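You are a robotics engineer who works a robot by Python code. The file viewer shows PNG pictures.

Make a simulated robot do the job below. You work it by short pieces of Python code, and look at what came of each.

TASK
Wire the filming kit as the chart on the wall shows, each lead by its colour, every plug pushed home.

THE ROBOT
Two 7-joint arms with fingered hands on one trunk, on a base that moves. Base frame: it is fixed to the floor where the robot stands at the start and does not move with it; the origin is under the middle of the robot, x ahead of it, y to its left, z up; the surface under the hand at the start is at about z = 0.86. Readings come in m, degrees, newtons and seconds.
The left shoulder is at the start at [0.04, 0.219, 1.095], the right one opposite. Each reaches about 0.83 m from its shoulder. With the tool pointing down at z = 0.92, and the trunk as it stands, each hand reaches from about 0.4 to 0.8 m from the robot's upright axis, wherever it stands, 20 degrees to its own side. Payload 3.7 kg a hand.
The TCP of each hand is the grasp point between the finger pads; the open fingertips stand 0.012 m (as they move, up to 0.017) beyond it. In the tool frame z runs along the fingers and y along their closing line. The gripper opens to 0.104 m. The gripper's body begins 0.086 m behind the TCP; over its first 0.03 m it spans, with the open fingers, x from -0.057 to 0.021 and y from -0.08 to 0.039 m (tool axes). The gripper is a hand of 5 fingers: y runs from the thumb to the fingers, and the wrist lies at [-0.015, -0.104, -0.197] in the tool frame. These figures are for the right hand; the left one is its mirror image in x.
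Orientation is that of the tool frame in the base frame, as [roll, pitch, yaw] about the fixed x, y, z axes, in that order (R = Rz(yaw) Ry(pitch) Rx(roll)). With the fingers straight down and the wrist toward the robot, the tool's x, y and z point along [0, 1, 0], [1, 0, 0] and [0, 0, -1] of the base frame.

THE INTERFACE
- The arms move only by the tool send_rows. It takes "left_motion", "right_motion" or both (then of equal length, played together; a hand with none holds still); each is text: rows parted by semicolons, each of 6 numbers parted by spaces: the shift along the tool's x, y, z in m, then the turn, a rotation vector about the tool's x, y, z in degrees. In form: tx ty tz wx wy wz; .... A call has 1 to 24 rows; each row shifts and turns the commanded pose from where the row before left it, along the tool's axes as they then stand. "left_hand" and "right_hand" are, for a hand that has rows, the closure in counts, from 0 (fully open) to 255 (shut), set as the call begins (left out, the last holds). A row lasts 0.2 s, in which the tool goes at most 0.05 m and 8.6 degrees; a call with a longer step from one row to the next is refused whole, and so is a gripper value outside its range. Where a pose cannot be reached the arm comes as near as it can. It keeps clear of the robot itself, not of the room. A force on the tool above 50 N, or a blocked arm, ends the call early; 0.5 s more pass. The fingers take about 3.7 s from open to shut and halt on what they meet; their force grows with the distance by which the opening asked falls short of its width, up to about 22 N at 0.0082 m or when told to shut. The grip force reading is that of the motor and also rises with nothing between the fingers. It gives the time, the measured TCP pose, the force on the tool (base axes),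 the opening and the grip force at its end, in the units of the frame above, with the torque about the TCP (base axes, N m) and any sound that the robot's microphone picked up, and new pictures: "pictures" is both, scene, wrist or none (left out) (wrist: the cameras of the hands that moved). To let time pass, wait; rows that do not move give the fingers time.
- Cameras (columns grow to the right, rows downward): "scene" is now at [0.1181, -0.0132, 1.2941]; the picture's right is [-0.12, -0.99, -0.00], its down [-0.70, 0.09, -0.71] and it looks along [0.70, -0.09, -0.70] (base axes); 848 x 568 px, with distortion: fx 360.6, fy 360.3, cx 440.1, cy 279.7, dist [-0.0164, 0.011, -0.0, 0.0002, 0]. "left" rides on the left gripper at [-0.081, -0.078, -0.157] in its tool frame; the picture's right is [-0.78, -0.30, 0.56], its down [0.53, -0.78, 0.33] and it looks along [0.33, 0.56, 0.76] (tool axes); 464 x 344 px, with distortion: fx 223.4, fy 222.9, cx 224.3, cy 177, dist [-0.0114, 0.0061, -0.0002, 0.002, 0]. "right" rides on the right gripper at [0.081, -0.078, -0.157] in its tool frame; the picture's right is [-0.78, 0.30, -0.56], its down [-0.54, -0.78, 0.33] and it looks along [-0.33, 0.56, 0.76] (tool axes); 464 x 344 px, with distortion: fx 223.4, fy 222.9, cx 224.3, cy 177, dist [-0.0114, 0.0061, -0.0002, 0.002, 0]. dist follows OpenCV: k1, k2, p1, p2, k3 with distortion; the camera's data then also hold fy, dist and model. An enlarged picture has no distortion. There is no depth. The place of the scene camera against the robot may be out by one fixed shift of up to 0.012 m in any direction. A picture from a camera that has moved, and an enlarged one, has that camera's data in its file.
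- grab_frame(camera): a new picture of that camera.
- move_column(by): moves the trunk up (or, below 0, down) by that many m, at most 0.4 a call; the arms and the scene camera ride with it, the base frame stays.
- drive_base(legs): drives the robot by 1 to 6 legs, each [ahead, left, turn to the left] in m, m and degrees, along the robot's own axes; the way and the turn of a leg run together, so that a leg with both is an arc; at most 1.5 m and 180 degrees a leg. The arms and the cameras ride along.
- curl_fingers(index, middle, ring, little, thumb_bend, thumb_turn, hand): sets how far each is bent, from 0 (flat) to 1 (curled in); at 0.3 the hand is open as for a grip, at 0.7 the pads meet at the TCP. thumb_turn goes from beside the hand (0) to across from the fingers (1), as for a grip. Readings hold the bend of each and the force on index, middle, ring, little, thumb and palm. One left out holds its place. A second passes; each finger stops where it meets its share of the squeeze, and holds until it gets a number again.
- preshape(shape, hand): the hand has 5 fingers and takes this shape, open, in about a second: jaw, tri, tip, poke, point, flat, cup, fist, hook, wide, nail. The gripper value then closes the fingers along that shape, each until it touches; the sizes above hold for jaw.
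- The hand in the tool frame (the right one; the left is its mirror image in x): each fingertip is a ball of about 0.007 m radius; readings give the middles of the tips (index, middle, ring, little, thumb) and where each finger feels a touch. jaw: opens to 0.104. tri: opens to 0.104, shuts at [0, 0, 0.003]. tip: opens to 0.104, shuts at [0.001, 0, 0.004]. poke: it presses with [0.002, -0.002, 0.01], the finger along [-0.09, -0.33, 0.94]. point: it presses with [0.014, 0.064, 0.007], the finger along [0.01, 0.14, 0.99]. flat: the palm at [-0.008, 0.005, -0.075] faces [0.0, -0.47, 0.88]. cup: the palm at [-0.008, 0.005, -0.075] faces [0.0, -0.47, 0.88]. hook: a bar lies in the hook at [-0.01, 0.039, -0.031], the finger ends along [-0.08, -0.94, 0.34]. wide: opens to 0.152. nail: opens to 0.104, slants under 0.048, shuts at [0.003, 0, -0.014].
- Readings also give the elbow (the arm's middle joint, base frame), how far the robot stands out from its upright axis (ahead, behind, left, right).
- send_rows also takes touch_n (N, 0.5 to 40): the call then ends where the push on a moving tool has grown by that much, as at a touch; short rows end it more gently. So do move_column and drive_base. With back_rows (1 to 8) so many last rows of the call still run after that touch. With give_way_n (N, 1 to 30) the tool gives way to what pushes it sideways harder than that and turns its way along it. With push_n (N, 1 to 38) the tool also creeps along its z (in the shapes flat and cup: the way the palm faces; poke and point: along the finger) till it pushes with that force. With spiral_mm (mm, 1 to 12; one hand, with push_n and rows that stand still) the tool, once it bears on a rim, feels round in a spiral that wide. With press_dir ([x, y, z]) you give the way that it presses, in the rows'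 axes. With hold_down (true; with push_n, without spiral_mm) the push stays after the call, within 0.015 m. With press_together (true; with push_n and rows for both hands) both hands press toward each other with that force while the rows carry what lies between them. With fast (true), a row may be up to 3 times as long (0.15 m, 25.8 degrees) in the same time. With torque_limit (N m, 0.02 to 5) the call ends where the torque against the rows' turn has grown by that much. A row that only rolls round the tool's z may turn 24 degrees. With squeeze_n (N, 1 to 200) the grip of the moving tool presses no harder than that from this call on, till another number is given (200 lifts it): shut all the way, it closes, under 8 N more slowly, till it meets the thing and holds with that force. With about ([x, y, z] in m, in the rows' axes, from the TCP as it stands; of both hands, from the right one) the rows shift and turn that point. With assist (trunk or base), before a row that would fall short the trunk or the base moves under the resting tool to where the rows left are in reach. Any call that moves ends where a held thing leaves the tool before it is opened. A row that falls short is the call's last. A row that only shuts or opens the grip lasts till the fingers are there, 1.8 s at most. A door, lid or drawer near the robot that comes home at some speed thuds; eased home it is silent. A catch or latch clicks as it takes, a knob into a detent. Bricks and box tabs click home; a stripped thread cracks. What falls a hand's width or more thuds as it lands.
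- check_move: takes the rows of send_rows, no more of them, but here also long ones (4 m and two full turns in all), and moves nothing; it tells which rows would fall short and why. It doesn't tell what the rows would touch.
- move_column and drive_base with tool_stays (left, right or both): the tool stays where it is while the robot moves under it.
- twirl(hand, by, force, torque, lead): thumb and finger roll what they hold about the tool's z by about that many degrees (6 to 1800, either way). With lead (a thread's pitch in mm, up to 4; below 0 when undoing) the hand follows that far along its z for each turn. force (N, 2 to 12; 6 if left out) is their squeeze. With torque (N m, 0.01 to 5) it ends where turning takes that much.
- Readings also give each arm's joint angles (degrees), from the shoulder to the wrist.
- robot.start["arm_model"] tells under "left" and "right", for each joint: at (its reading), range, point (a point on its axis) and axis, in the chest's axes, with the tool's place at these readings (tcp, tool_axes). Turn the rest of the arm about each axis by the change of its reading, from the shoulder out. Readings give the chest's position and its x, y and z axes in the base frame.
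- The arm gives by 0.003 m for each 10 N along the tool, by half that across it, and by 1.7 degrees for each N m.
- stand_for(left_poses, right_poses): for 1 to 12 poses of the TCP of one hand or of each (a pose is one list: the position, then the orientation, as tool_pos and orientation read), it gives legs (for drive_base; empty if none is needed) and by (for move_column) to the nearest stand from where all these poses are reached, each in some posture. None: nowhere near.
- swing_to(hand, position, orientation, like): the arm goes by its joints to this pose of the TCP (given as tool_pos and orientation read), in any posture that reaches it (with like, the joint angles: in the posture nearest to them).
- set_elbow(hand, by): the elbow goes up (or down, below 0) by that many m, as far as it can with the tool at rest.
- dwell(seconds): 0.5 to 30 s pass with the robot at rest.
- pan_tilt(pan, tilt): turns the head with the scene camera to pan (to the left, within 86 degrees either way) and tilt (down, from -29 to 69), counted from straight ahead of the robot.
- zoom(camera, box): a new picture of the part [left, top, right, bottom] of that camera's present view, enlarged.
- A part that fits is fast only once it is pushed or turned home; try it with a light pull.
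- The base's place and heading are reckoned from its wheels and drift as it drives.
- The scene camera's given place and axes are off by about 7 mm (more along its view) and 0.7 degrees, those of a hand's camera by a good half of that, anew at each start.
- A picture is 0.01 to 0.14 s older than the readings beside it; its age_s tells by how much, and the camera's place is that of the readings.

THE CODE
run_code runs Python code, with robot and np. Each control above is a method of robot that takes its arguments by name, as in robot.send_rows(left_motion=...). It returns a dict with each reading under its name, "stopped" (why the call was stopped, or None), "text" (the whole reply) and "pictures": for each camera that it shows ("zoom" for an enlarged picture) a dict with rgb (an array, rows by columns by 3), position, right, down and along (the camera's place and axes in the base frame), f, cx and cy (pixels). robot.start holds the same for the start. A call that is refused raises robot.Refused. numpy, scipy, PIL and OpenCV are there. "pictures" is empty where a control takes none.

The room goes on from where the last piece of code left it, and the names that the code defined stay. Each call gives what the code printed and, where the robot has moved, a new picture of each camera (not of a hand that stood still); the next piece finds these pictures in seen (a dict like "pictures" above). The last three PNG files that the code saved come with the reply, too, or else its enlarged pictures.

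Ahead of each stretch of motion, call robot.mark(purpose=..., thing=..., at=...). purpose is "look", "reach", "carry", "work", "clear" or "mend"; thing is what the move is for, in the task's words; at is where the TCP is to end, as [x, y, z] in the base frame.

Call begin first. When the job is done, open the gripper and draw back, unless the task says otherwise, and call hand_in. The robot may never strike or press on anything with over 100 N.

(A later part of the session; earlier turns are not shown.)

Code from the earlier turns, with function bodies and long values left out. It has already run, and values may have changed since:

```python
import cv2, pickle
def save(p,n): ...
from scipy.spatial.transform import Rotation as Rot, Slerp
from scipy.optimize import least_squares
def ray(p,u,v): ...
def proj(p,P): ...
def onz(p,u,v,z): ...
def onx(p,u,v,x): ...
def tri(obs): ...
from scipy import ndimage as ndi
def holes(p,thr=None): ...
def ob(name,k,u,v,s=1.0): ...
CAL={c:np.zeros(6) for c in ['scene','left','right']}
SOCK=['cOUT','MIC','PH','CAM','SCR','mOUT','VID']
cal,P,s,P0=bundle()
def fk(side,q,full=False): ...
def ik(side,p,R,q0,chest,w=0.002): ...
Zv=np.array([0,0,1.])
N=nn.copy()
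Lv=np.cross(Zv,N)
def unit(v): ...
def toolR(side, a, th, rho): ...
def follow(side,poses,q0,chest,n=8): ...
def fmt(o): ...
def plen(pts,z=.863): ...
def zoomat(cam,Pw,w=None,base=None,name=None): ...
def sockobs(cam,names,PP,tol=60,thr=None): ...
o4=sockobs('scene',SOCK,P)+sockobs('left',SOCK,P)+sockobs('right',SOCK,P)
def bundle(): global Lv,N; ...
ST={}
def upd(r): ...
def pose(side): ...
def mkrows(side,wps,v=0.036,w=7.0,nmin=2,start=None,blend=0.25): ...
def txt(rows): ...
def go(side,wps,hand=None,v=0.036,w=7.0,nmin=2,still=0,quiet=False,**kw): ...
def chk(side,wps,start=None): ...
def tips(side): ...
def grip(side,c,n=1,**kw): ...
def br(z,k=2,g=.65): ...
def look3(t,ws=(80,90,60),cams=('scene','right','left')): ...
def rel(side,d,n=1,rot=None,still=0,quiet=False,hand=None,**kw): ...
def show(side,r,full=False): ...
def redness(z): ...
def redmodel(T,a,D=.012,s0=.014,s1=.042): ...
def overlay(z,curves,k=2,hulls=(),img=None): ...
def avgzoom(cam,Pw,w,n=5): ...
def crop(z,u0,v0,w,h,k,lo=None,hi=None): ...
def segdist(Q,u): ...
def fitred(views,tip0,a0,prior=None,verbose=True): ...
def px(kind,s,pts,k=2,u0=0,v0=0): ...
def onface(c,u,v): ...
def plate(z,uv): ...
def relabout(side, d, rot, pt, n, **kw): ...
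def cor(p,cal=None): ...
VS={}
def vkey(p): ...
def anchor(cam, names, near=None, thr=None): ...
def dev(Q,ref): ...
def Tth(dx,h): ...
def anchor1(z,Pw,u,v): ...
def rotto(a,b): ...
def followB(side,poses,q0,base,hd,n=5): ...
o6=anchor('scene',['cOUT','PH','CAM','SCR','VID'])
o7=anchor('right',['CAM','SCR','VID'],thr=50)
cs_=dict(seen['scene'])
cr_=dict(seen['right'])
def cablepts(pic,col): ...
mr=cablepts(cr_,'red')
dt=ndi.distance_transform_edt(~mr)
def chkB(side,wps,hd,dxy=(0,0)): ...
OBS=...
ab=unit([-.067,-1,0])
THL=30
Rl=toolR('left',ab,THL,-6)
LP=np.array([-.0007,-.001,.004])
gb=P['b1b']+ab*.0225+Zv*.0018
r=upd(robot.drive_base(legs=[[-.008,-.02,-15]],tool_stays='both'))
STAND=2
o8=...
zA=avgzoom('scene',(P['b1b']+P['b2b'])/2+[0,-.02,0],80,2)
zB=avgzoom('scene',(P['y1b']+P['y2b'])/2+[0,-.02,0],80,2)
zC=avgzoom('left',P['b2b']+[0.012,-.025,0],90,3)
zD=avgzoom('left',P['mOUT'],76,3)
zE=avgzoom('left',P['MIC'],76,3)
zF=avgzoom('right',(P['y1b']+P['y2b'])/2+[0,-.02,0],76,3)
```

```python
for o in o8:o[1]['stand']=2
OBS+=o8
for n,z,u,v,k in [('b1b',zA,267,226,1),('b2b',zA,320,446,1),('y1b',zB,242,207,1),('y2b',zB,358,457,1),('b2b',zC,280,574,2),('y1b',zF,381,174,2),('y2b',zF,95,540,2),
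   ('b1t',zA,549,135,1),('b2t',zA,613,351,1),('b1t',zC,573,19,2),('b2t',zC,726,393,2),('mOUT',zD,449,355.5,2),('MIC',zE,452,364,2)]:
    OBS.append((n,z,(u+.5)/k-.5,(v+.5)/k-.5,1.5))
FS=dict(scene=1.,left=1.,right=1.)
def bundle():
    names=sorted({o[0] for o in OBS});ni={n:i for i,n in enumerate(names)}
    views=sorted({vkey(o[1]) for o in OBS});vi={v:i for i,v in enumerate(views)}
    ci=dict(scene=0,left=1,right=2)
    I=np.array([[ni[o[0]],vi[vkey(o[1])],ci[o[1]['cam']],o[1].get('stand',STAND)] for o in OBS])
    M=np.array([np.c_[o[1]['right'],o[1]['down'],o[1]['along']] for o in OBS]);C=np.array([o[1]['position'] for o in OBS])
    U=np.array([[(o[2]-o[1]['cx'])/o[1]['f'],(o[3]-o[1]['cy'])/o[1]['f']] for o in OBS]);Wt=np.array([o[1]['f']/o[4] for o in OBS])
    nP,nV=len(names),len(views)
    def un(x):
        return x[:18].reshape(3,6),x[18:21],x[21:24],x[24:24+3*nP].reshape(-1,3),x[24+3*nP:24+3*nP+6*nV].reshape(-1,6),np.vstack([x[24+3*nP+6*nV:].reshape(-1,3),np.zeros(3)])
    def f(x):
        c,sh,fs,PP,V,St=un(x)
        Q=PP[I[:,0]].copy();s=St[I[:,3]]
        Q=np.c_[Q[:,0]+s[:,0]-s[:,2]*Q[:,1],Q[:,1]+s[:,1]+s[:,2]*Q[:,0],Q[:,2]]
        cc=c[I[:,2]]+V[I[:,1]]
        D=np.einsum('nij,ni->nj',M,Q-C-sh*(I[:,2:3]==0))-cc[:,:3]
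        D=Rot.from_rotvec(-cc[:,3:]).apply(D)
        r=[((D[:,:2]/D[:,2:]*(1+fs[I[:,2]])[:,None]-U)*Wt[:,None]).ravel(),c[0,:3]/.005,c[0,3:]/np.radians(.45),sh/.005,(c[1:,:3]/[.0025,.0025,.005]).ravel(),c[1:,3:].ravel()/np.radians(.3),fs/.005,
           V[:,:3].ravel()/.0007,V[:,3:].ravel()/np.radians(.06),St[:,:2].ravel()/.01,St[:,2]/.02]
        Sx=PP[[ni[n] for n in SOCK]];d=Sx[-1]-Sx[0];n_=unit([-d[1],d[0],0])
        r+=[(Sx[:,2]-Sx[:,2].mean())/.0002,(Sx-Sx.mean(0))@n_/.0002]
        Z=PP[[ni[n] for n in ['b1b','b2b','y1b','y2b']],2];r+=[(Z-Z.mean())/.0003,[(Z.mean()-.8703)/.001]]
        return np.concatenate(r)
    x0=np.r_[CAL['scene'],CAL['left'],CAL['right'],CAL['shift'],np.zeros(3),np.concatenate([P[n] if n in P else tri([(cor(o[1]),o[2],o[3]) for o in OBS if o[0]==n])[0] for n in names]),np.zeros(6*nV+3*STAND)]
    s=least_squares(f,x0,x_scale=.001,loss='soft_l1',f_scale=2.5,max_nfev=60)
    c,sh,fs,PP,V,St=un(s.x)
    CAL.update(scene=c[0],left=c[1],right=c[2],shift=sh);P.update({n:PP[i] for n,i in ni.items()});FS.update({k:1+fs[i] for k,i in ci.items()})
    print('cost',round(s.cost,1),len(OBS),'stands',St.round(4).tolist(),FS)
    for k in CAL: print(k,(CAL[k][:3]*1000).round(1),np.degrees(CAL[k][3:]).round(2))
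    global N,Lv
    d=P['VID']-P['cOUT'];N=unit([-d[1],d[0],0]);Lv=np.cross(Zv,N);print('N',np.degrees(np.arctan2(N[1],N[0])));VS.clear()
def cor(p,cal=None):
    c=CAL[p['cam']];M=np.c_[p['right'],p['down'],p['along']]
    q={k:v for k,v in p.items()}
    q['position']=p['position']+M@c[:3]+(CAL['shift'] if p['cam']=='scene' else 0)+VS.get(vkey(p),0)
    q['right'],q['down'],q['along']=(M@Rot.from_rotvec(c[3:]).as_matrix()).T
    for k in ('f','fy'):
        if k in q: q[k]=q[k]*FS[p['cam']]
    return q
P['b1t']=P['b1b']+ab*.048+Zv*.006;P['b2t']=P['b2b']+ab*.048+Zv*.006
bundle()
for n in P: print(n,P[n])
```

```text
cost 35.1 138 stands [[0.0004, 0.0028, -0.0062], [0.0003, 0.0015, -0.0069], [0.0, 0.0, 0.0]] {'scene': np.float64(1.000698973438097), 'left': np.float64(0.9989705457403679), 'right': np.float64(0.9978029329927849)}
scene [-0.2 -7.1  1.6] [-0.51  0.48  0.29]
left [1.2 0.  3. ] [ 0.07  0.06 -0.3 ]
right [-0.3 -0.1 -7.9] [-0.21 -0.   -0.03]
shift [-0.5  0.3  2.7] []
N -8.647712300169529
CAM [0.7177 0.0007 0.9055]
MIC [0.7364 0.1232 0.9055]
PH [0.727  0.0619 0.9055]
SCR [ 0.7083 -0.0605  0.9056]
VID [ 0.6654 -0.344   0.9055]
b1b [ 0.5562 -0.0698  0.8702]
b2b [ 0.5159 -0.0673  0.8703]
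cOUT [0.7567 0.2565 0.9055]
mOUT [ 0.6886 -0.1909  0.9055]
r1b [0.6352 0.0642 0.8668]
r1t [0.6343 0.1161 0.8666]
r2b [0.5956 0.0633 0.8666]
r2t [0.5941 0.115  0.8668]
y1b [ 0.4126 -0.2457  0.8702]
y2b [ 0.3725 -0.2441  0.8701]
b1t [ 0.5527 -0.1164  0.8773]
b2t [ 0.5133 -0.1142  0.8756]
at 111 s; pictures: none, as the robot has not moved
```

```python
DIM=dict(W=.014,t=.0047,Lt=.010,cl=.002,ci=.0012,Lb=.028,Wb=.020,tb=.012,rb=.002)
from scipy.spatial import ConvexHull
def flatpts(D=None):
    D=D or DIM;V={}
    # plug frame: origin at the tip's middle, x toward the tip, y wide, z thin
    for sy,ny in((1,'+'),(-1,'-')):
        for sz,nz in((1,'+'),(-1,'-')):
            V['t'+ny+nz]=np.array([0,sy*(D['W']/2-D['ci']),sz*(D['t']/2-D['ci'])])
            V['c'+ny+nz]=np.array([-D['cl'],sy*D['W']/2,sz*D['t']/2])
            V['r'+ny+nz]=np.array([-D['Lt'],sy*D['W']/2,sz*D['t']/2])
    V['boot']=np.array([-D['Lt']-D['Lb']-.01,0,0])
    Cc=np.array([[-D['Lt']-D['Lb']/2+sx*(D['Lb']/2-D['rb']),sy*(D['Wb']/2-D['rb']),sz*(D['tb']/2-D['rb'])] for sx in(1,-1) for sy in(1,-1) for sz in(1,-1)])
    return V,Cc
TT=np.linspace(0,2*np.pi,24,endpoint=False)[:,None]
def bodysil(c,T,F,D=None):
    D=D or DIM;V,Cc=flatpts(D);Cw=T+Cc@F.T;d=unit(Cw.mean(0)-c['position']);e1=unit(np.cross(d,c['down']));e2=np.cross(d,e1)
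    q=proj(c,(Cw[:,None,:]+D['rb']*(np.cos(TT)*e1+np.sin(TT)*e2)[None]).reshape(-1,3));h=ConvexHull(q).vertices
    return q[np.r_[h,h[0]]]
def flatres(c,obs,T,F,D=None):
    V,_=flatpts(D);r=[];S=None
    for kind,s,u,v in obs:
        if kind=='pt': r+=list((proj(c,T+F@V[s])-[u,v])*(.5 if s=='boot' else 1))
        elif kind=='edge':
            A,B=proj(c,np.array([T+F@V[s[0]],T+F@V[s[1]]]));d=unit(B-A);r.append(d[0]*(v-A[1])-d[1]*(u-A[0]))
        else:
            S=bodysil(c,T,F,D) if S is None else S;r.append(segdist(S,np.array([u,v])))
    return r
def fitflat(views,T0,F0,verbose=True):
    cs=[cor(v[0]) for v in views]
    def f(x):
        F=F0@Rot.from_rotvec(x[3:6]).as_matrix();r=[]
        for i,(z,obs,sg) in enumerate(views):
            sh=x[6+3*i:9+3*i];r+=list(sh/sg)+flatres(cs[i],obs,x[:3]+sh,F)
        return np.array(r)
    s=least_squares(f,np.r_[T0,np.zeros(3+3*len(views))],x_scale=.001,loss='soft_l1',f_scale=1.5)
    if verbose: sd=np.sqrt(np.diag(np.linalg.inv(s.jac.T@s.jac)));print('res',s.fun.round(1),'sd mm',(sd[:3]*1000).round(1),'deg',np.degrees(sd[3:6]).round(1),'shifts',(s.x[6:]*1000).round(1))
    return s.x[:3],F0@Rot.from_rotvec(s.x[3:6]).as_matrix()
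def flatover(z,T,F,k=2,extra=()):
    V,_=flatpts();W=lambda ns:np.array([T+F@V[n] for n in ns])
    cur=[W([a+'++',a+'+-',a+'--',a+'-+']) for a in 'tcr']+[W(['t'+s,'c'+s,'r'+s,'c'+s]) for s in('++','+-','--','-+')]
    im=overlay(z,cur+list(extra),k);cv2.polylines(im,[np.round(((bodysil(cor(z),T,F)+.5)*k-.5)*16).astype(np.int32)],True,(0,255,0),1,cv2.LINE_AA,4);return im
def standF(a): a=unit(a);return np.c_[a,Zv,np.cross(a,Zv)]
print(standF(ab))
# z of the plug frame points to the robot (-X)
vA=px('sil',0,[(385,367),(450,351),(525,333),(553,350),(565,410),(560,441),(490,459),(415,478),(392,462),(376,395)],1)+px('pt','t+-',[(612,345)],1)+px('pt','t++',[(614,356)],1)+px('pt','c+-',[(598,339)],1)+px('pt','c++',[(604,364)],1)+px('pt','c-+',[(609,404)],1)+px('pt','boot',[(320,446)],1)
vC=px('sil',0,[(380,447),(490,408),(595,371),(632,398),(652,460),(654,495),(640,524),(530,564),(425,601),(385,580),(360,500)])+px('pt','t+-',[(722,382)])+px('pt','t++',[(730,404)])+px('pt','c+-',[(698,375)])+px('pt','c++',[(715,422)])+px('pt','c-+',[(714,456)])+px('pt','boot',[(280,574)])+px('edge',('c++','r++'),[(652,446)])+px('edge',('c+-','r+-'),[(636,398)])
def f(x):
    D=dict(zip(DIM,x[7:]));F=standF([x[3],-1,0])
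    return np.r_[flatres(cor(zA),vA,x[:3],F,D),flatres(cor(zC),vC,x[:3]+x[4:7],F,D),x[4:7]/.002,(x[7:]-list(DIM.values()))/.002]
s=least_squares(f,np.r_[P['b2b']+ab*.048,-.06,0,0,0,list(DIM.values())],x_scale=.001)
print(s.x[:7],{k:round(v*1000,2) for k,v in zip(DIM,s.x[7:])},s.fun.round(1))
```

```text
[[-0.0669  0.     -0.9978]
 [-0.9978  0.      0.0669]
 [ 0.      1.      0.    ]]
[ 0.5126 -0.1142  0.8707 -0.0656  0.0005  0.0002  0.0006] {'W': np.float64(13.94), 't': np.float64(4.4), 'Lt': np.float64(9.16), 'cl': np.float64(1.95), 'ci': np.float64(1.16), 'Lb': np.float64(27.71), 'Wb': np.float64(20.15), 'tb': np.float64(10.51), 'rb': np.float64(1.23)} [ 1.3  0.5 -0.8  0.4 -0.1  0.3 -0.1 -0.8 -0.2 -0.3 -0.3  0.1  1.   0.7 -0.8 -0.6  0.2 -1.1  0.1 -0.7  0.1 -0.5 -0.4 -0.3 -0.3  0.6 -1.1  0.2  0.1  0.4  0.
  0.3  0.4 -0.1  1.1  0.3  1.   0.3  0.3  1.1 -0.1 -1.2  0.8 -1.2 -1.  -0.5 -0.2  0.2  0.1  0.3 -0.  -0.2 -0.4 -0.  -0.  -0.1  0.1 -0.7 -0.4]
at 111 s; pictures: none, as the robot has not moved
```

```python
DIM.update(W=.014,t=.0045,Lt=.009,cl=.002,ci=.0012,Lb=.0279,Wb=.020,tb=.0105,rb=.0012)
pa=[o[1] for o in OBS if o[0]=='r1t' and o[2]==315][0];pb=[o[1] for o in OBS if o[0]=='r1t' and o[2]==127][0]
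Q,e=tri([(cor(pa),420,320),(cor(pb),216,258)]);R_=Rot.from_euler('xyz',[-179.8,-27.9,90.2],degrees=True).as_matrix();print(e,R_.T@(Q-[0.6376,0.0804,0.8976]),'thumb tip [0.0001,-0.0219,0.0034]')
Q,e=tri([(cor(zA),339,33),(cor(zC),316/2,50/2)]);p,R=pose('left');print(e,R.T@(Q-p),Q-tips('left')[4])
print(proj(cor(zC),P['b2t'])*2,proj(cor(zC),P['b1t'])*2,R.T@(zC['position']-p))
```

```text
[np.float64(0.1), np.float64(0.1)] [ 0.0084 -0.0341 -0.0171] thumb tip [0.0001,-0.0219,0.0034]
[np.float64(0.1), np.float64(0.1)] [-0.0071 -0.0305 -0.0152] [-0.0119  0.003   0.0179]
[724.4935 395.2284] [571.127  20.412] [-0.0812 -0.0773 -0.1567]
at 111 s; pictures: none, as the robot has not moved
```

```python
Tb1=np.array([.5528,-.1166,.8704]);ab=unit([-.068,-1,0])
Rl=toolR('left',ab,THL,-6)
gb=Tb1-ab*.027+Zv*.0018+np.array([.0008,0,0])
r=go('left',[(gb-Rl@LP+Zv*.022,Rl)],hand=213,v=.02,nmin=6)
zC=avgzoom('left',gb+[0,0,.01],120,2);zA=avgzoom('scene',gb+[-.01,0,.005],90,2);zF=avgzoom('right',gb+[-.01,0,.01],76,2)
save(flatover(zA,Tb1,standF(ab),1,[t+.001*np.eye(3) for t in tips('left')[[0,4]]]),'a');save(flatover(zC,Tb1,standF(ab),2,[t+.001*np.eye(3) for t in tips('left')[[0,4]]]),'b');save(flatover(zF,Tb1,standF(ab),2,[t+.001*np.eye(3) for t in tips('left')[[0,4]]]),'c')
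print(tips('left')[[0,4]],gb)
```

```text
stopped: None t 112.3
{'tool_pos': [0.5557, -0.0871, 0.8983], 'orientation': [173.2, 29.8, 82.7], 'contact_force': [-0.1, -0.6, 0.2], 'moment': [0.01, -0.01, 0.02], 'finger_gap': 0.0168, 'grasp_force': 0.1, 'bend': [0.63, 0.93, 0.95, 0.96, 0.64, 1.0], 'finger forces': [0.0, 0.1, 0.1, 0.0, 0.0, 0.0], 'fingertips': [[-0.0003, 0.0149, 0.0043], [0.0086, -0.0042, -0.047], [0.0247, -0.0067, -0.055], [0.0361, -0.0079, -0.0617], [-0.0003, -0.0177, 0.0029]], 'joint angles': [39.5, 40.5, -72.9, 127.6, 4.8, -71.0, 103.0], 'elbow': [0.4473, 0.3276, 1.0262]}
[[ 0.5707 -0.0905  0.8963]
 [ 0.5383 -0.0876  0.8941]] [ 0.5554 -0.0897  0.8722]
at 112 s; pictures: scene, left, a.png, b.png, c.png
```

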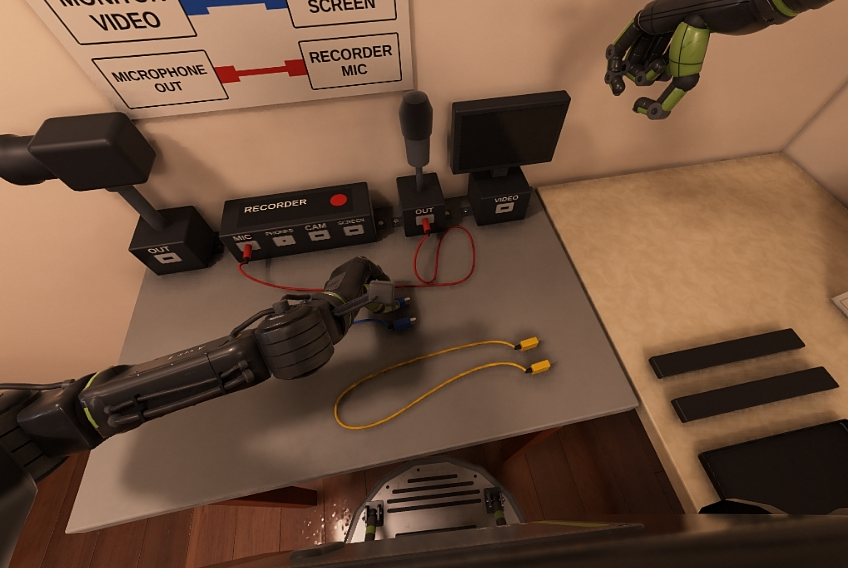

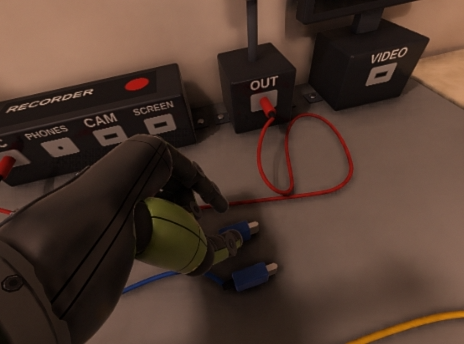

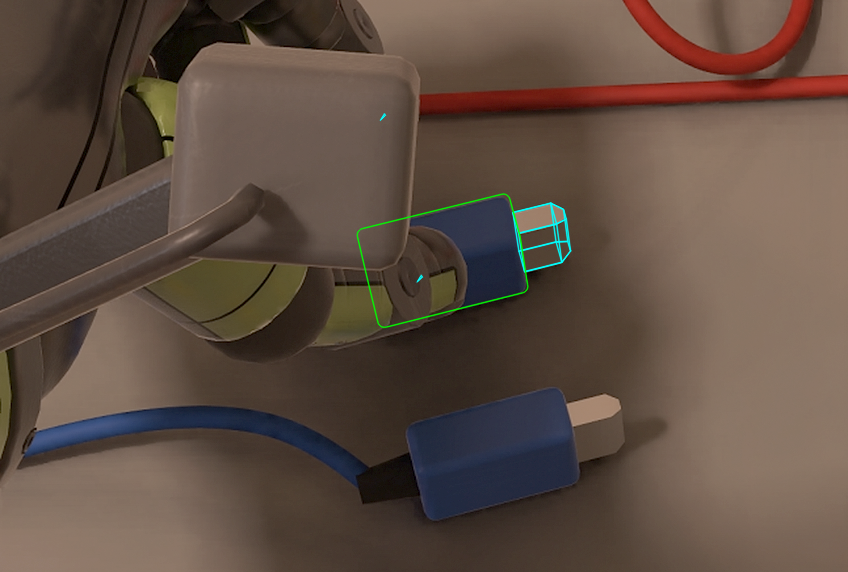

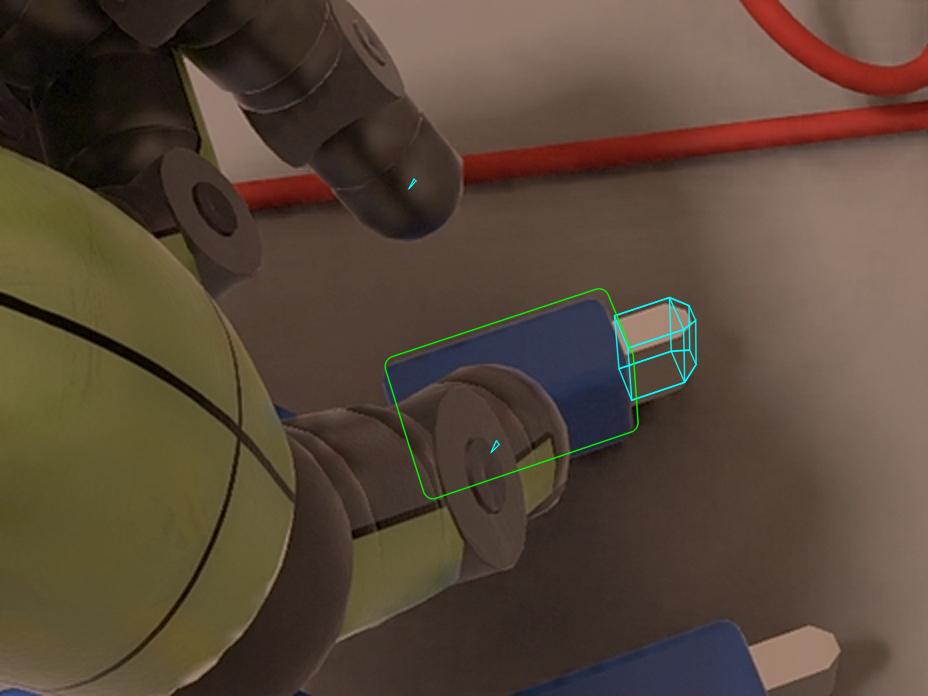

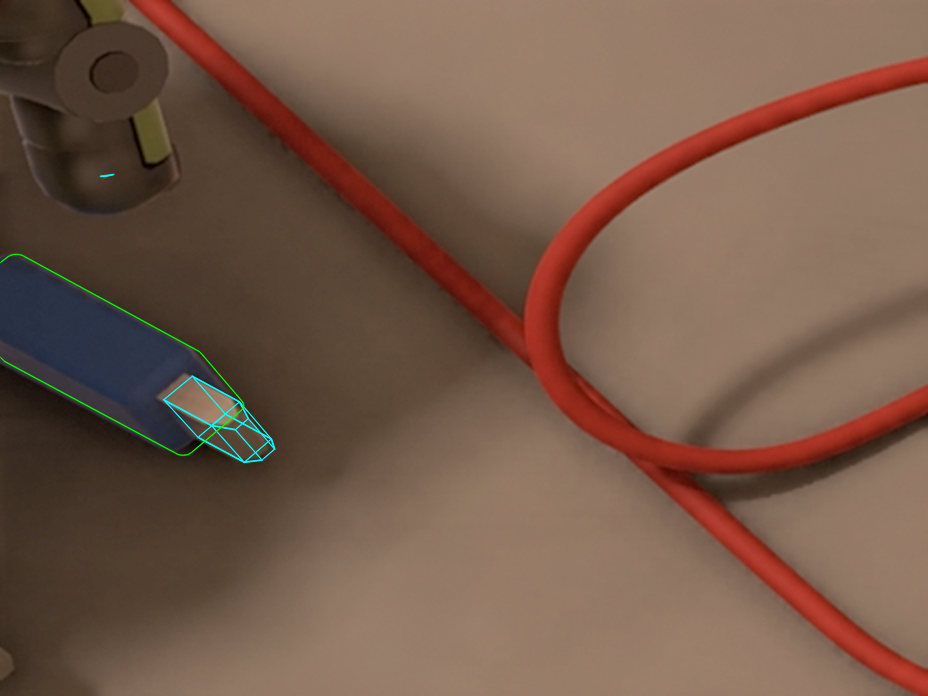

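```python
o9=sockobs('left',['PH','CAM','SCR','VID'],P,thr=50)+sockobs('scene',['cOUT','PH','CAM','SCR','VID'],P)
for o in o9:o[1]['stand']=2
OBS+=o9
r=rel('left',[0,0,-.0225],5,touch_n=2.5,quiet=True);print(r['stopped'],r['left_finger forces'],tips('left')[[0,4]])
r=grip('left',255,n=2,squeeze_n=10)
zC=avgzoom('left',gb,120,2);save(br(zC),'b')
```

```text
left PH resid [-5.1  3.5] 322
left CAM resid [-3.9  3.4] 1700
left SCR resid [-3.1  3.4] 1686
left VID resid [0.1 3.9] 1504
scene cOUT resid [1.4 0.8] 2439
scene PH resid [1.1 1.7] 443
scene CAM resid [0.7 1.8] 2227
scene SCR resid [0.5 2. ] 2192
scene VID resid [1.1 2.5] 1846
None [0.0, 0.0, 0.1, 0.0, 0.0, 0.0] [[ 0.57   -0.0917  0.8721]
 [ 0.5376 -0.0888  0.8699]]
stopped: None t 115.2
{'tool_pos': [0.5553, -0.0882, 0.8745], 'orientation': [173.1, 29.8, 82.7], 'contact_force': [-0.2, -1.0, -0.2], 'mean force': [0.14, 0.26, 0.11], 'moment': [0.02, 0.0, -0.01], 'finger_gap': 0.0083, 'grasp_force': 10.4, 'bend': [0.67, 0.97, 1.0, 1.0, 0.68, 1.0], 'finger forces': [9.4, 0.1, 0.1, 0.0, 9.5, 0.0], 'fingertips': [[-0.0019, 0.0092, 0.0048], [0.0082, -0.0026, -0.0541], [0.0243, -0.008, -0.0616], [0.0358, -0.0072, -0.0684], [0.0002, -0.0099, 0.0033]], 'touch': [[-0.0008, 0.0064, 0.0036], None, None, None, [-0.0002, -0.0051, 0.0028]], 'joint angles': [37.8, 40.4, -74.8, 124.8, 1.4, -67.9, 104.7], 'elbow': [0.437, 0.3274, 1.0226]}
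at 115 s; pictures: scene, left, b.png
```

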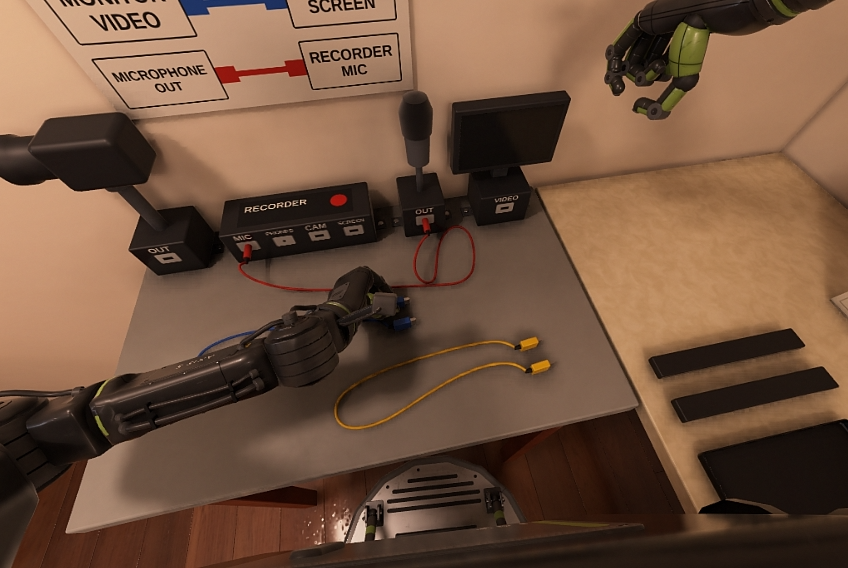

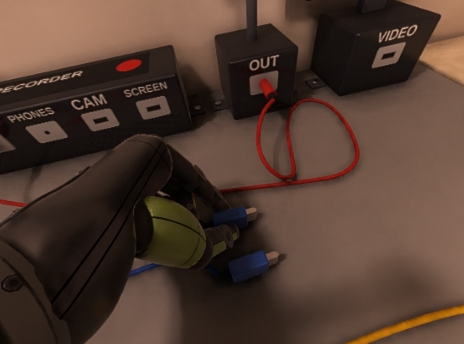

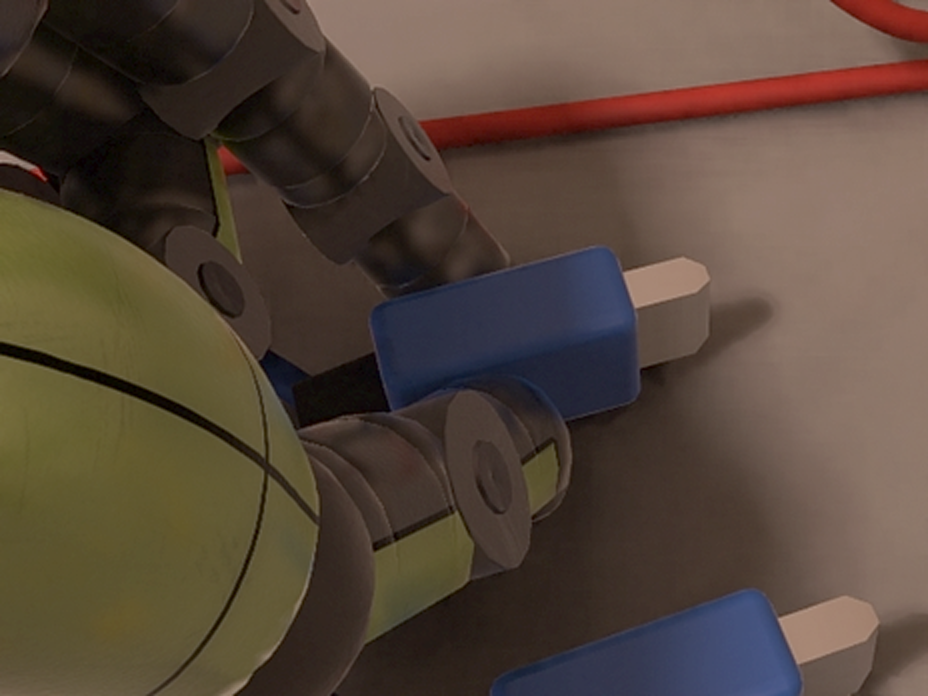

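```python
robot.mark(purpose='carry',thing='blue lead, plug to recorder SCREEN',at=(P['SCR']-N*.02).tolist())
p,R=pose('left')
r=go('left',[(p+[.004,0,.04],R)],v=.015)
p,R=pose('left')
zC=avgzoom('left',p+R@LP+ab*.006,78,4);save(br(zC),'b')
zF=avgzoom('right',p+R@LP+ab*.006,76,4);save(br(zF),'c')
zA=avgzoom('scene',p+R@LP+ab*.006,80,2);save(br(zA,1),'a')
```

```text
stopped: None t 116.7
{'tool_pos': [0.5591, -0.0886, 0.9154], 'orientation': [173.2, 29.8, 82.7], 'contact_force': [-0.2, -0.5, 0.0], 'moment': [-0.01, -0.01, -0.03], 'finger_gap': 0.0083, 'grasp_force': 10.5, 'bend': [0.67, 1.0, 1.0, 1.0, 0.68, 1.0], 'finger forces': [9.4, 0.0, 0.0, 0.1, 9.5, 0.0], 'fingertips': [[-0.0019, 0.0092, 0.0048], [0.0084, -0.0016, -0.0593], [0.0247, -0.003, -0.0662], [0.037, -0.0053, -0.0707], [0.0002, -0.0099, 0.0033]], 'touch': [[-0.001, 0.0058, 0.0032], None, None, None, [0.0006, -0.0045, 0.003]], 'joint angles': [42.5, 40.8, -72.7, 129.3, 7.9, -73.1, 103.0], 'elbow': [0.4538, 0.3236, 1.036]}
at 117 s; pictures: scene, left, b.png, c.png, a.png
```

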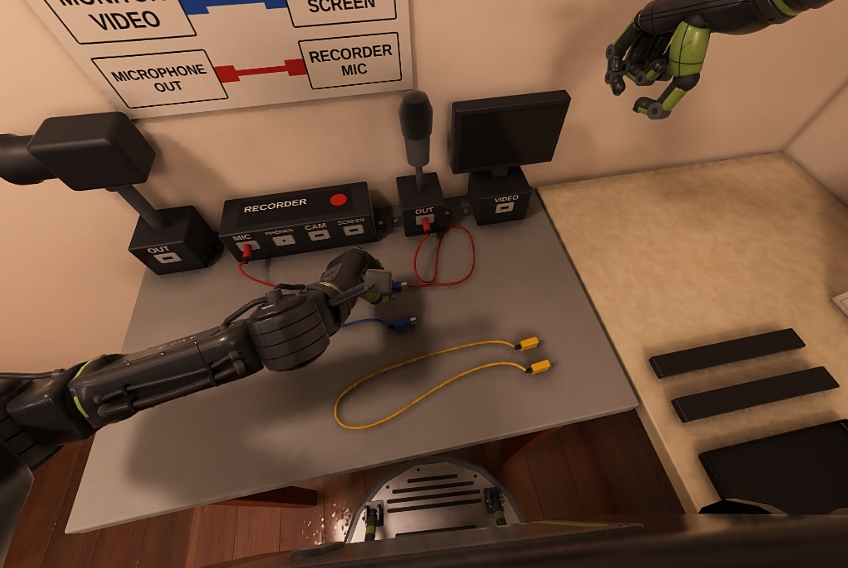

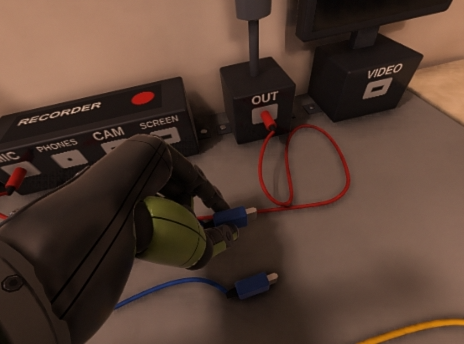

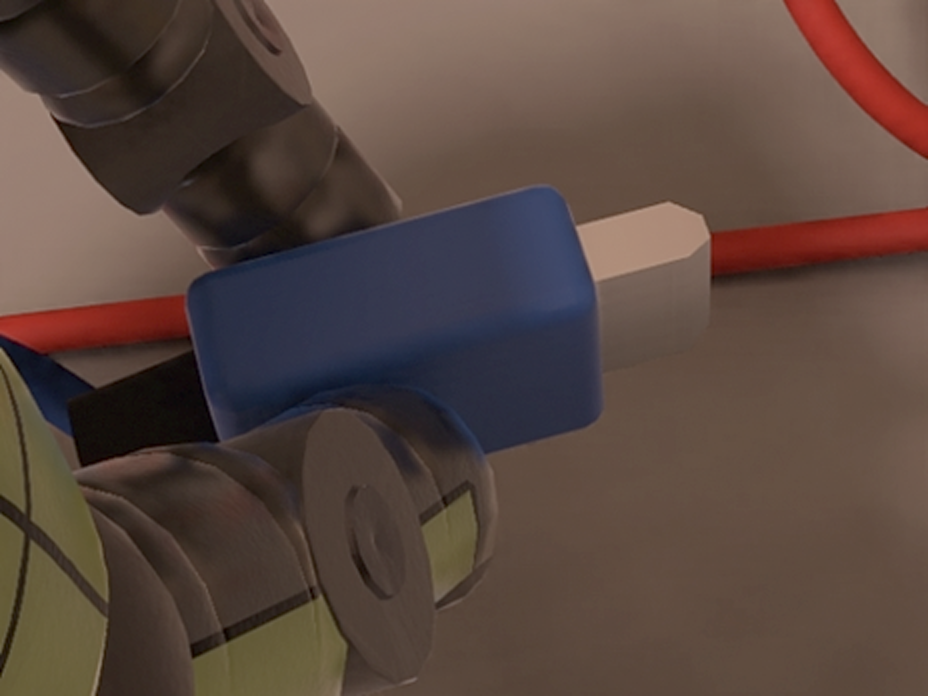

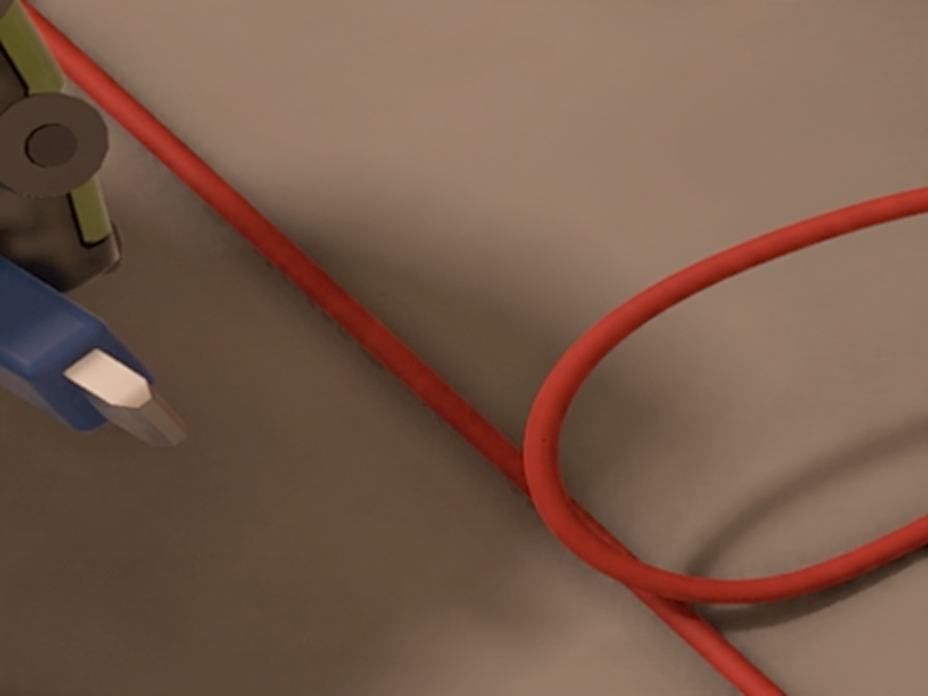

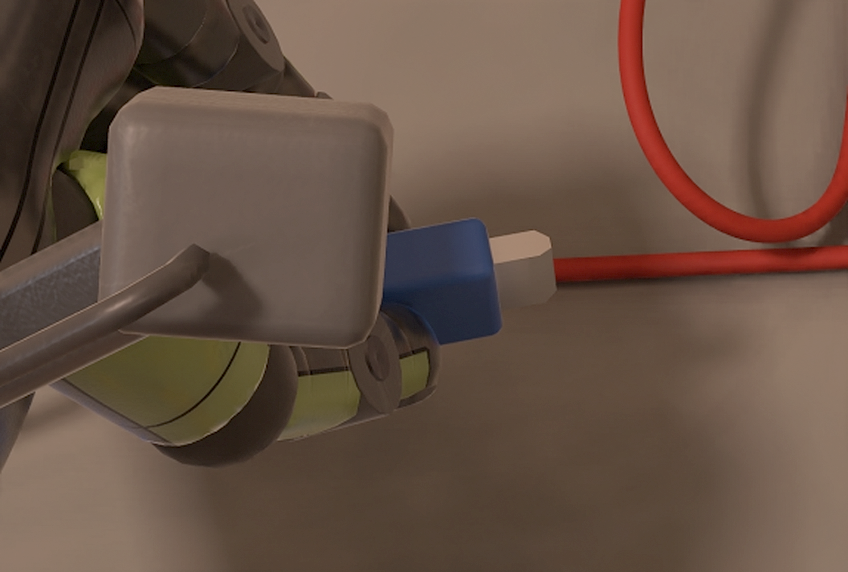

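```python
def pts(d,k=2,**kw):
    o=[]
    for n,uv in d.items(): o+=px('pt',n,[uv],k,**kw)
    return o
vC=px('sil',0,[(215,269),(370,228),(525,186),(566,205),(590,265),(601,370),(588,425),(490,452),(215,425),(188,305)])+pts({'t+-':(701,215),'t++':(710,237),'c+-':(667,202),'c++':(688,258),'c-+':(690,347),'t-+':(709,326),'boot':(74,436)})+px('edge',('c++','r++'),[(598,281)])+px('edge',('c+-','r+-'),[(580,224)])
vF=pts({'r++':(64,373),'r+-':(97,349),'c+-':(144,377),'t+-':(152,396),'t++':(137,408),'c++':(112,405),'t--':(187,434),'t-+':(173,446)})+px('sil',0,[(10,263),(95,314),(140,361),(10,391),(68,425)])
vA=pts({'t+-':(548,237),'t++':(552,248),'c+-':(532,230),'c++':(542,256),'c-+':(547,303),'t-+':(557,291)},1)+px('sil',0,[(400,231),(465,219),(501,315),(485,336),(445,343)],1)
T,F=fitflat([(zC,vC,.001),(zF,vF,.001),(zA,vA,.001)],p+R@LP+ab*.027,standF(ab))
tipL=R.T@(T-p);FL=R.T@F;print(T,F,'\n',tipL,'\n',FL)
def target(s_,d,roll=0):
    Ft=Rot.from_rotvec(N*np.radians(roll)).as_matrix()@np.c_[N,Lv,Zv];Rt=Ft@FL.T
    return P[s_]+N*d-Rt@tipL,Rt
KN=np.array([[-.014,.032,-.08],[.005,.032,-.08],[.024,.031,-.083],[.043,.028,-.09]])
for roll in (0,4):
    pt,Rt=target('SCR',.009,roll);print(Rt,[dev(pt+Rt@k,'SCR') for k in KN],'cam',dev(pt+Rt@[-.081,-.078,-.157],'SCR'))
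```

```text
res [ 0.8 -0.2  0.  -0.4 -0.5 -0.1 -1.3  0.4 -1.4 -0.8 -0.6  0.3 -1.3 -0.6  1.  -0.4  2.5  0.3 -0.2 -0.4 -1.4 -0.6  0.4  0.2 -3.3  1.   0.4 -0.9  0.5 -0.3  0.5
  0.3 -0.7 -0.2 -0.5 -0.1  0.3  1.2  0.7  1.1  0.6  0.7 -0.1 -0.8 -0.1 -0.2 -0.5 -0.7 -0.1  1.  -0.2  1.4  0.5 -0.4 -0.2 -0.3  1.1  1.3 -0.5  1.9  2.1  0.1
 -2.7 -1.1 -1.3 -1.4 -0.4 -2.3 -0.6 -0.7 -1.  -1.3 -1.9] sd mm [0.7 0.6 1. ] deg [0.4 0.3 0.4] shifts [ 0.8 -0.2  0.  -0.3  0.5  0.3 -0.4 -0.2 -0.3]
[ 0.5571 -0.1154  0.9118] [[-0.1273 -0.0287 -0.9914]
 [-0.9919  0.0028  0.1273]
 [-0.0009  0.9996 -0.0289]] 
 [-0.0215 -0.0006  0.0165] 
 [[-0.8673 -0.4975  0.0146]
 [-0.0592  0.074  -0.9955]
 [ 0.4942 -0.8643 -0.0936]]
[[-0.9323 -0.0474  0.3587]
 [-0.3615  0.082  -0.9288]
 [ 0.0146 -0.9955 -0.0936]] [array([-47.1,  82.1, -23.3]), array([-63.6,  72.6, -23. ]), array([-81.5,  65.7, -21.4]), array([-101.3,   62.1,  -17.5])] cam [-20.6 173.8  92.5]
[[-0.9322 -0.037   0.36  ]
 [-0.3613  0.1505 -0.9202]
 [-0.0201 -0.9879 -0.1537]] [array([-47.1,  83.5, -17.5]), array([-63.6,  74.1, -17.9]), array([-81.5,  67. , -16.8]), array([-101.3,   63.2,  -13.2])] cam [-20.6 167.  104.4]
at 117 s; pictures: none, as the robot has not moved
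```

```python
def sim(side,wps,n=6):
    for o in followB(side,wps,ST[side+'_joint angles'],np.array(ST['chest position']),ST['robot x, y, heading'][2],n): print(fmt(o))
pt,Rt=target('SCR',-.02)
wps=[(pt-N*.03+Zv*.025,Rt),(pt,Rt)]
chk('left',wps+[target('SCR',.015)]);sim('left',wps+[target('SCR',.015)])
```

```text
every row is in reach
left fingertips at the last pose, as now bent (base frame): [[0.699, -0.057, 0.896], [0.669, -0.003, 0.914], [0.651, -0.003, 0.917], [0.638, -0.002, 0.919], [0.699, -0.058, 0.916]]
[13, 30, -19, 114, 55, -70, 157] e0.0 r0.0 w0.0 elb[0.35 0.31 0.95]
[17, 31, -23, 105, 57, -64, 153] e0.0 r0.0 w0.0 elb[0.37 0.3  0.96]
[23, 29, -25, 97, 60, -64, 150] e0.0 r0.0 w0.0 elb[0.39 0.3  0.97]
at 117 s; pictures: scene
```

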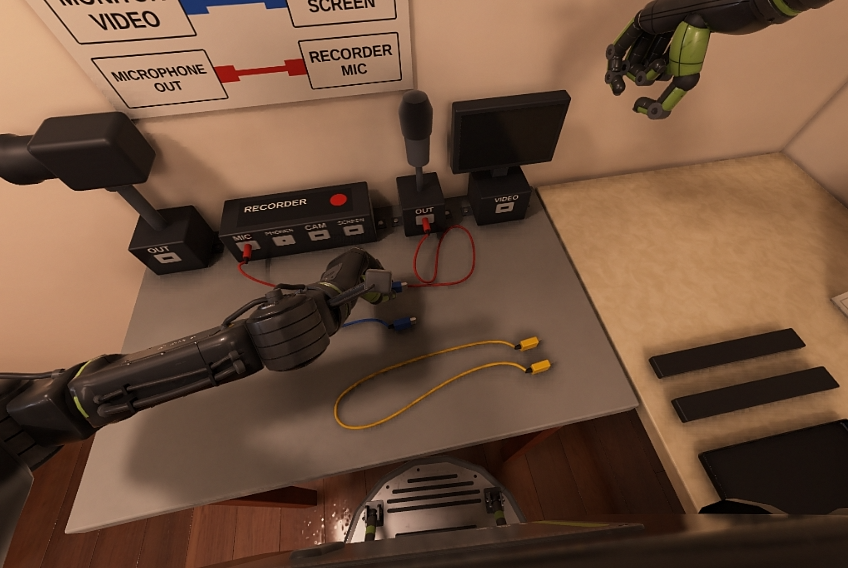

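```python
r=go('left',wps[:1],v=.03,w=6.5)
if r['left_elbow'][2]>.965 and not r['stopped']:
    r=go('left',wps[1:],v=.012,touch_n=4)
p,R=pose('left')
def views(s_,w=(80,110,76)):
    p,R=pose('left');m=(p+R@tipL)*.6+P[s_]*.4-N*.012
    return avgzoom('scene',m,w[0],2),avgzoom('left',m,w[1],4),avgzoom('right',m,w[2],4)
zA,zC,zF=views('SCR',(80,130,76));save(br(zA,1),'a');save(br(zC),'b');save(br(zF),'c')
```

```text
stopped: None t 121.6
{'tool_pos': [0.634, -0.0449, 0.931], 'orientation': [-95.3, -0.8, -159.0], 'contact_force': [-0.5, 0.1, 0.1], 'moment': [0.0, -0.01, 0.0], 'finger_gap': 0.0067, 'grasp_force': 9.4, 'bend': [0.67, 1.0, 1.0, 1.0, 0.69, 1.0], 'finger forces': [9.4, 0.0, 0.0, 0.0, 9.2, 0.0], 'fingertips': [[-0.0019, 0.0092, 0.0048], [0.0084, -0.0016, -0.0593], [0.0247, -0.003, -0.0662], [0.037, -0.0053, -0.0707], [0.0002, -0.0099, 0.0033]], 'touch': [[-0.0017, 0.0062, 0.0026], None, None, None, [0.0001, -0.0053, 0.003]], 'joint angles': [20.5, 43.1, -33.8, 114.9, 59.5, -56.7, 166.3], 'elbow': [0.3847, 0.359, 1.0022]}
stopped: None t 123.6
{'tool_pos': [0.6629, -0.0495, 0.9078], 'orientation': [-95.4, -0.9, -158.6], 'contact_force': [-0.2, -0.5, -0.9], 'moment': [-0.02, -0.03, 0.03], 'finger_gap': 0.0067, 'grasp_force': 9.9, 'bend': [0.67, 1.0, 1.0, 1.0, 0.69, 1.0], 'finger forces': [9.4, 0.1, 0.1, 0.1, 9.2, 0.1], 'fingertips': [[-0.0019, 0.0092, 0.0048], [0.0084, -0.0016, -0.0593], [0.0247, -0.003, -0.0662], [0.037, -0.0053, -0.0707], [0.0002, -0.0099, 0.0033]], 'touch': [[-0.0011, 0.0064, 0.0032], None, None, None, [0.0002, -0.005, 0.0036]], 'joint angles': [22.6, 39.8, -35.1, 106.3, 60.8, -54.6, 160.7], 'elbow': [0.3911, 0.3405, 0.9908]}
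at 124 s; pictures: scene, left, a.png, b.png, c.png
```

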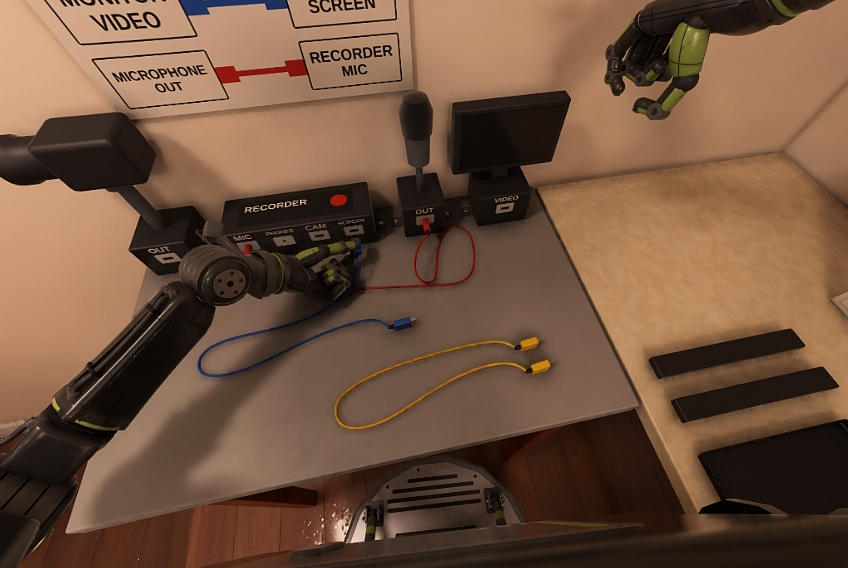

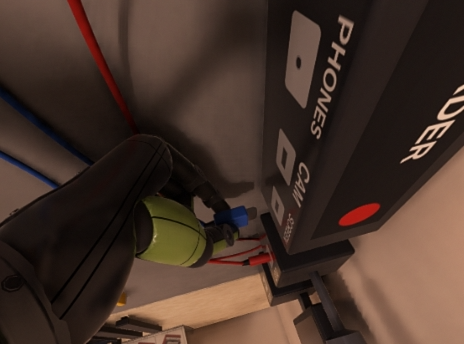

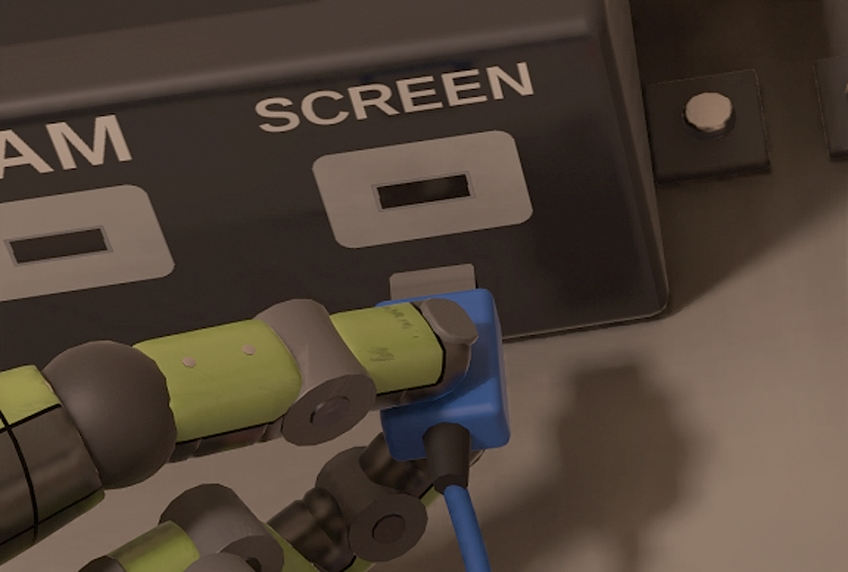

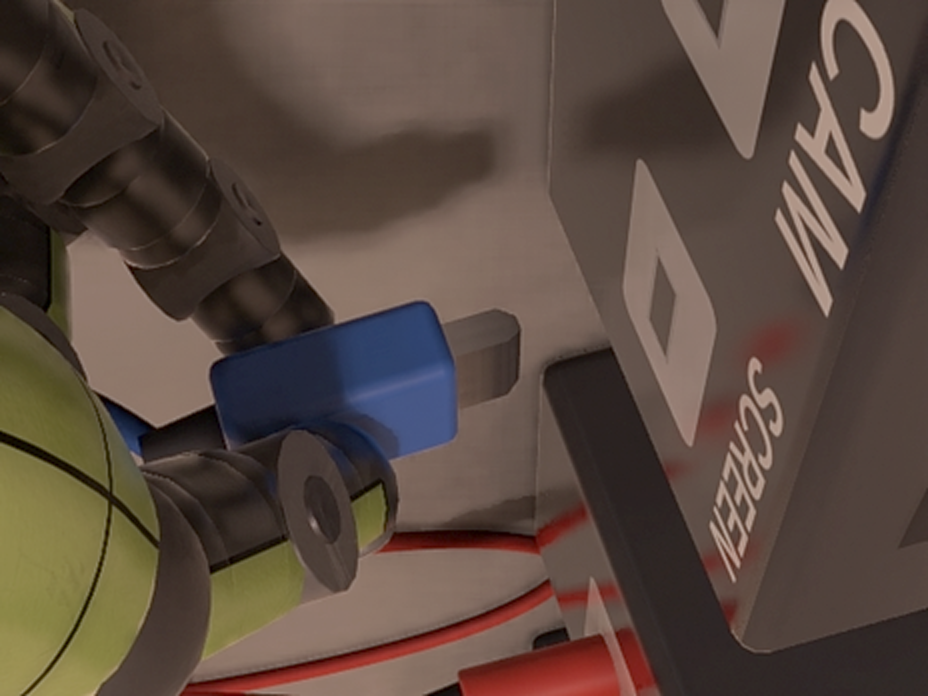

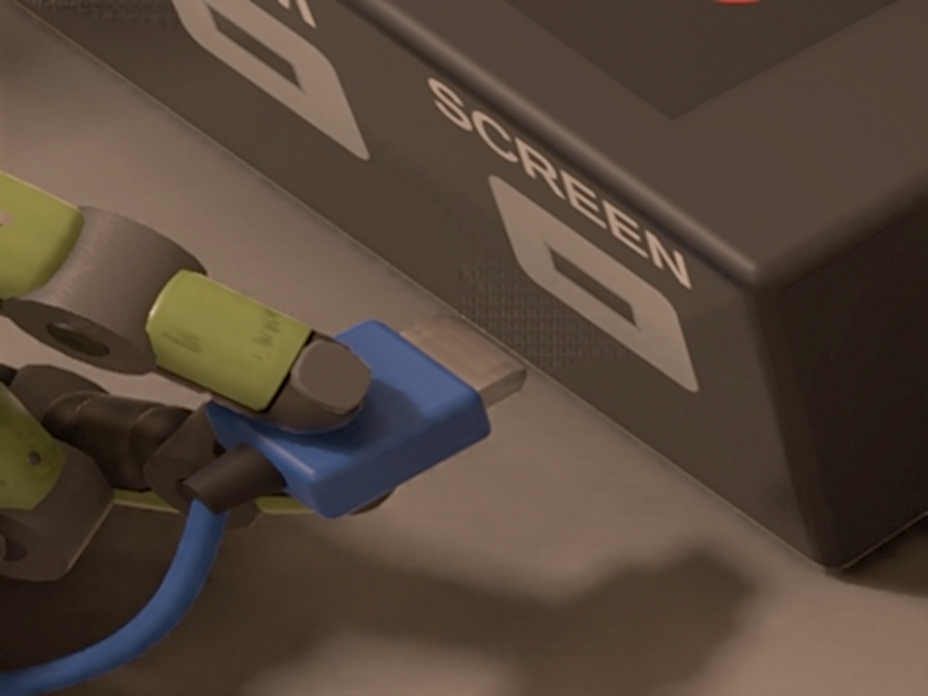

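```python
def anch(s_,lst):
    for z,uv,k in lst:
        u,v=(np.array(uv)+.5)/k-.5;anchor1(z,P[s_],u,v)
def report(s_,T,F):
    Ft=np.c_[N,Lv,Zv];rv=np.degrees(Rot.from_matrix(Ft.T@F).as_rotvec());print('tip',dev(T,s_),'roll,pitch(down),yaw',rv.round(1))
    return np.degrees(Rot.from_matrix(Ft@F.T).as_rotvec())
anch('SCR',[(zA,(423.5,190.5),1),(zC,(662,306.5),2),(zF,(593.5,287),2)])
vA=pts({'t++':(395,272),'t-+':(469,264),'boot':(449,480)},1)+px('edge',('c++','r++'),[(390,290)],1)+px('edge',('c-+','r-+'),[(475,280)],1)+px('sil',0,[(400,299),(470,290),(496,315),(506,400),(500,446),(405,460),(385,435)],1)
vC=px('sil',0,[(235,353),(330,326),(410,302),(440,322),(453,360),(457,420),(440,446),(400,457),(212,385),(222,435)])+pts({'t+-':(516,317),'t++':(521,332),'c+-':(495,309),'c-+':(507,395),'t-+':(518,382),'boot':(141,451)})+px('edge',('c+-','r+-'),[(446,323)])+px('edge',('c-+','r-+'),[(462,408)])
vF=px('sil',0,[(350,328),(400,333),(488,415),(470,445),(350,512),(305,503),(213,425)])+pts({'t-+':(526,366),'t--':(527,376),'c--':(517,391),'c++':(437,317),'boot':(198,497)})
T,F=fitflat([(zA,vA,.0002),(zC,vC,.0002),(zF,vF,.0002)],p+R@tipL,R@FL)
rv=report('SCR',T,F);print(R.T@(T-p))
save(flatover(zC,T,F),'b')
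```

```text
shift [0.1305 0.0419 0.1203]
shift [-0.1327  0.402  -0.8217]
shift [ 0.4692 -0.9548 -0.3549]
res [-0.2  0.6 -0.3  2.5  0.4 -2.4 -0.1  0.1  1.4  0.5 -0.5 -1.8 -1.4 -1.8 -0.7 -1.4  0.3 -2.4  0.5 -0.6  0.7  0.1 -0.4 -0.3 -0.1 -0.8 -0.4  0.2 -0.4 -2.  -0.2
 -0.7  0.2 -0.   0.2  0.1 -0.1 -0.3 -0.3  0.3 -2.5  0.   2.4  0.2 -0.1 -0.3 -0.  -0.3 -0.6 -0.4 -1.4 -1.7 -0.3 -1.  -1.2 -1.6 -0.  -0.9 -0.7  2.3 -0.3  0.8
 -1.1 -0.1  0.1] sd mm [0.2 0.2 0.2] deg [0.6 0.3 0.3] shifts [-0.   0.1 -0.1  0.1 -0.1  0.1 -0.1 -0.  -0.1]
tip [-18.5  -0.4  -0. ] roll,pitch(down),yaw [ 1.8  2.4 -0.6]
[-0.0221  0.0002  0.018 ]
at 124 s; pictures: b.png
```

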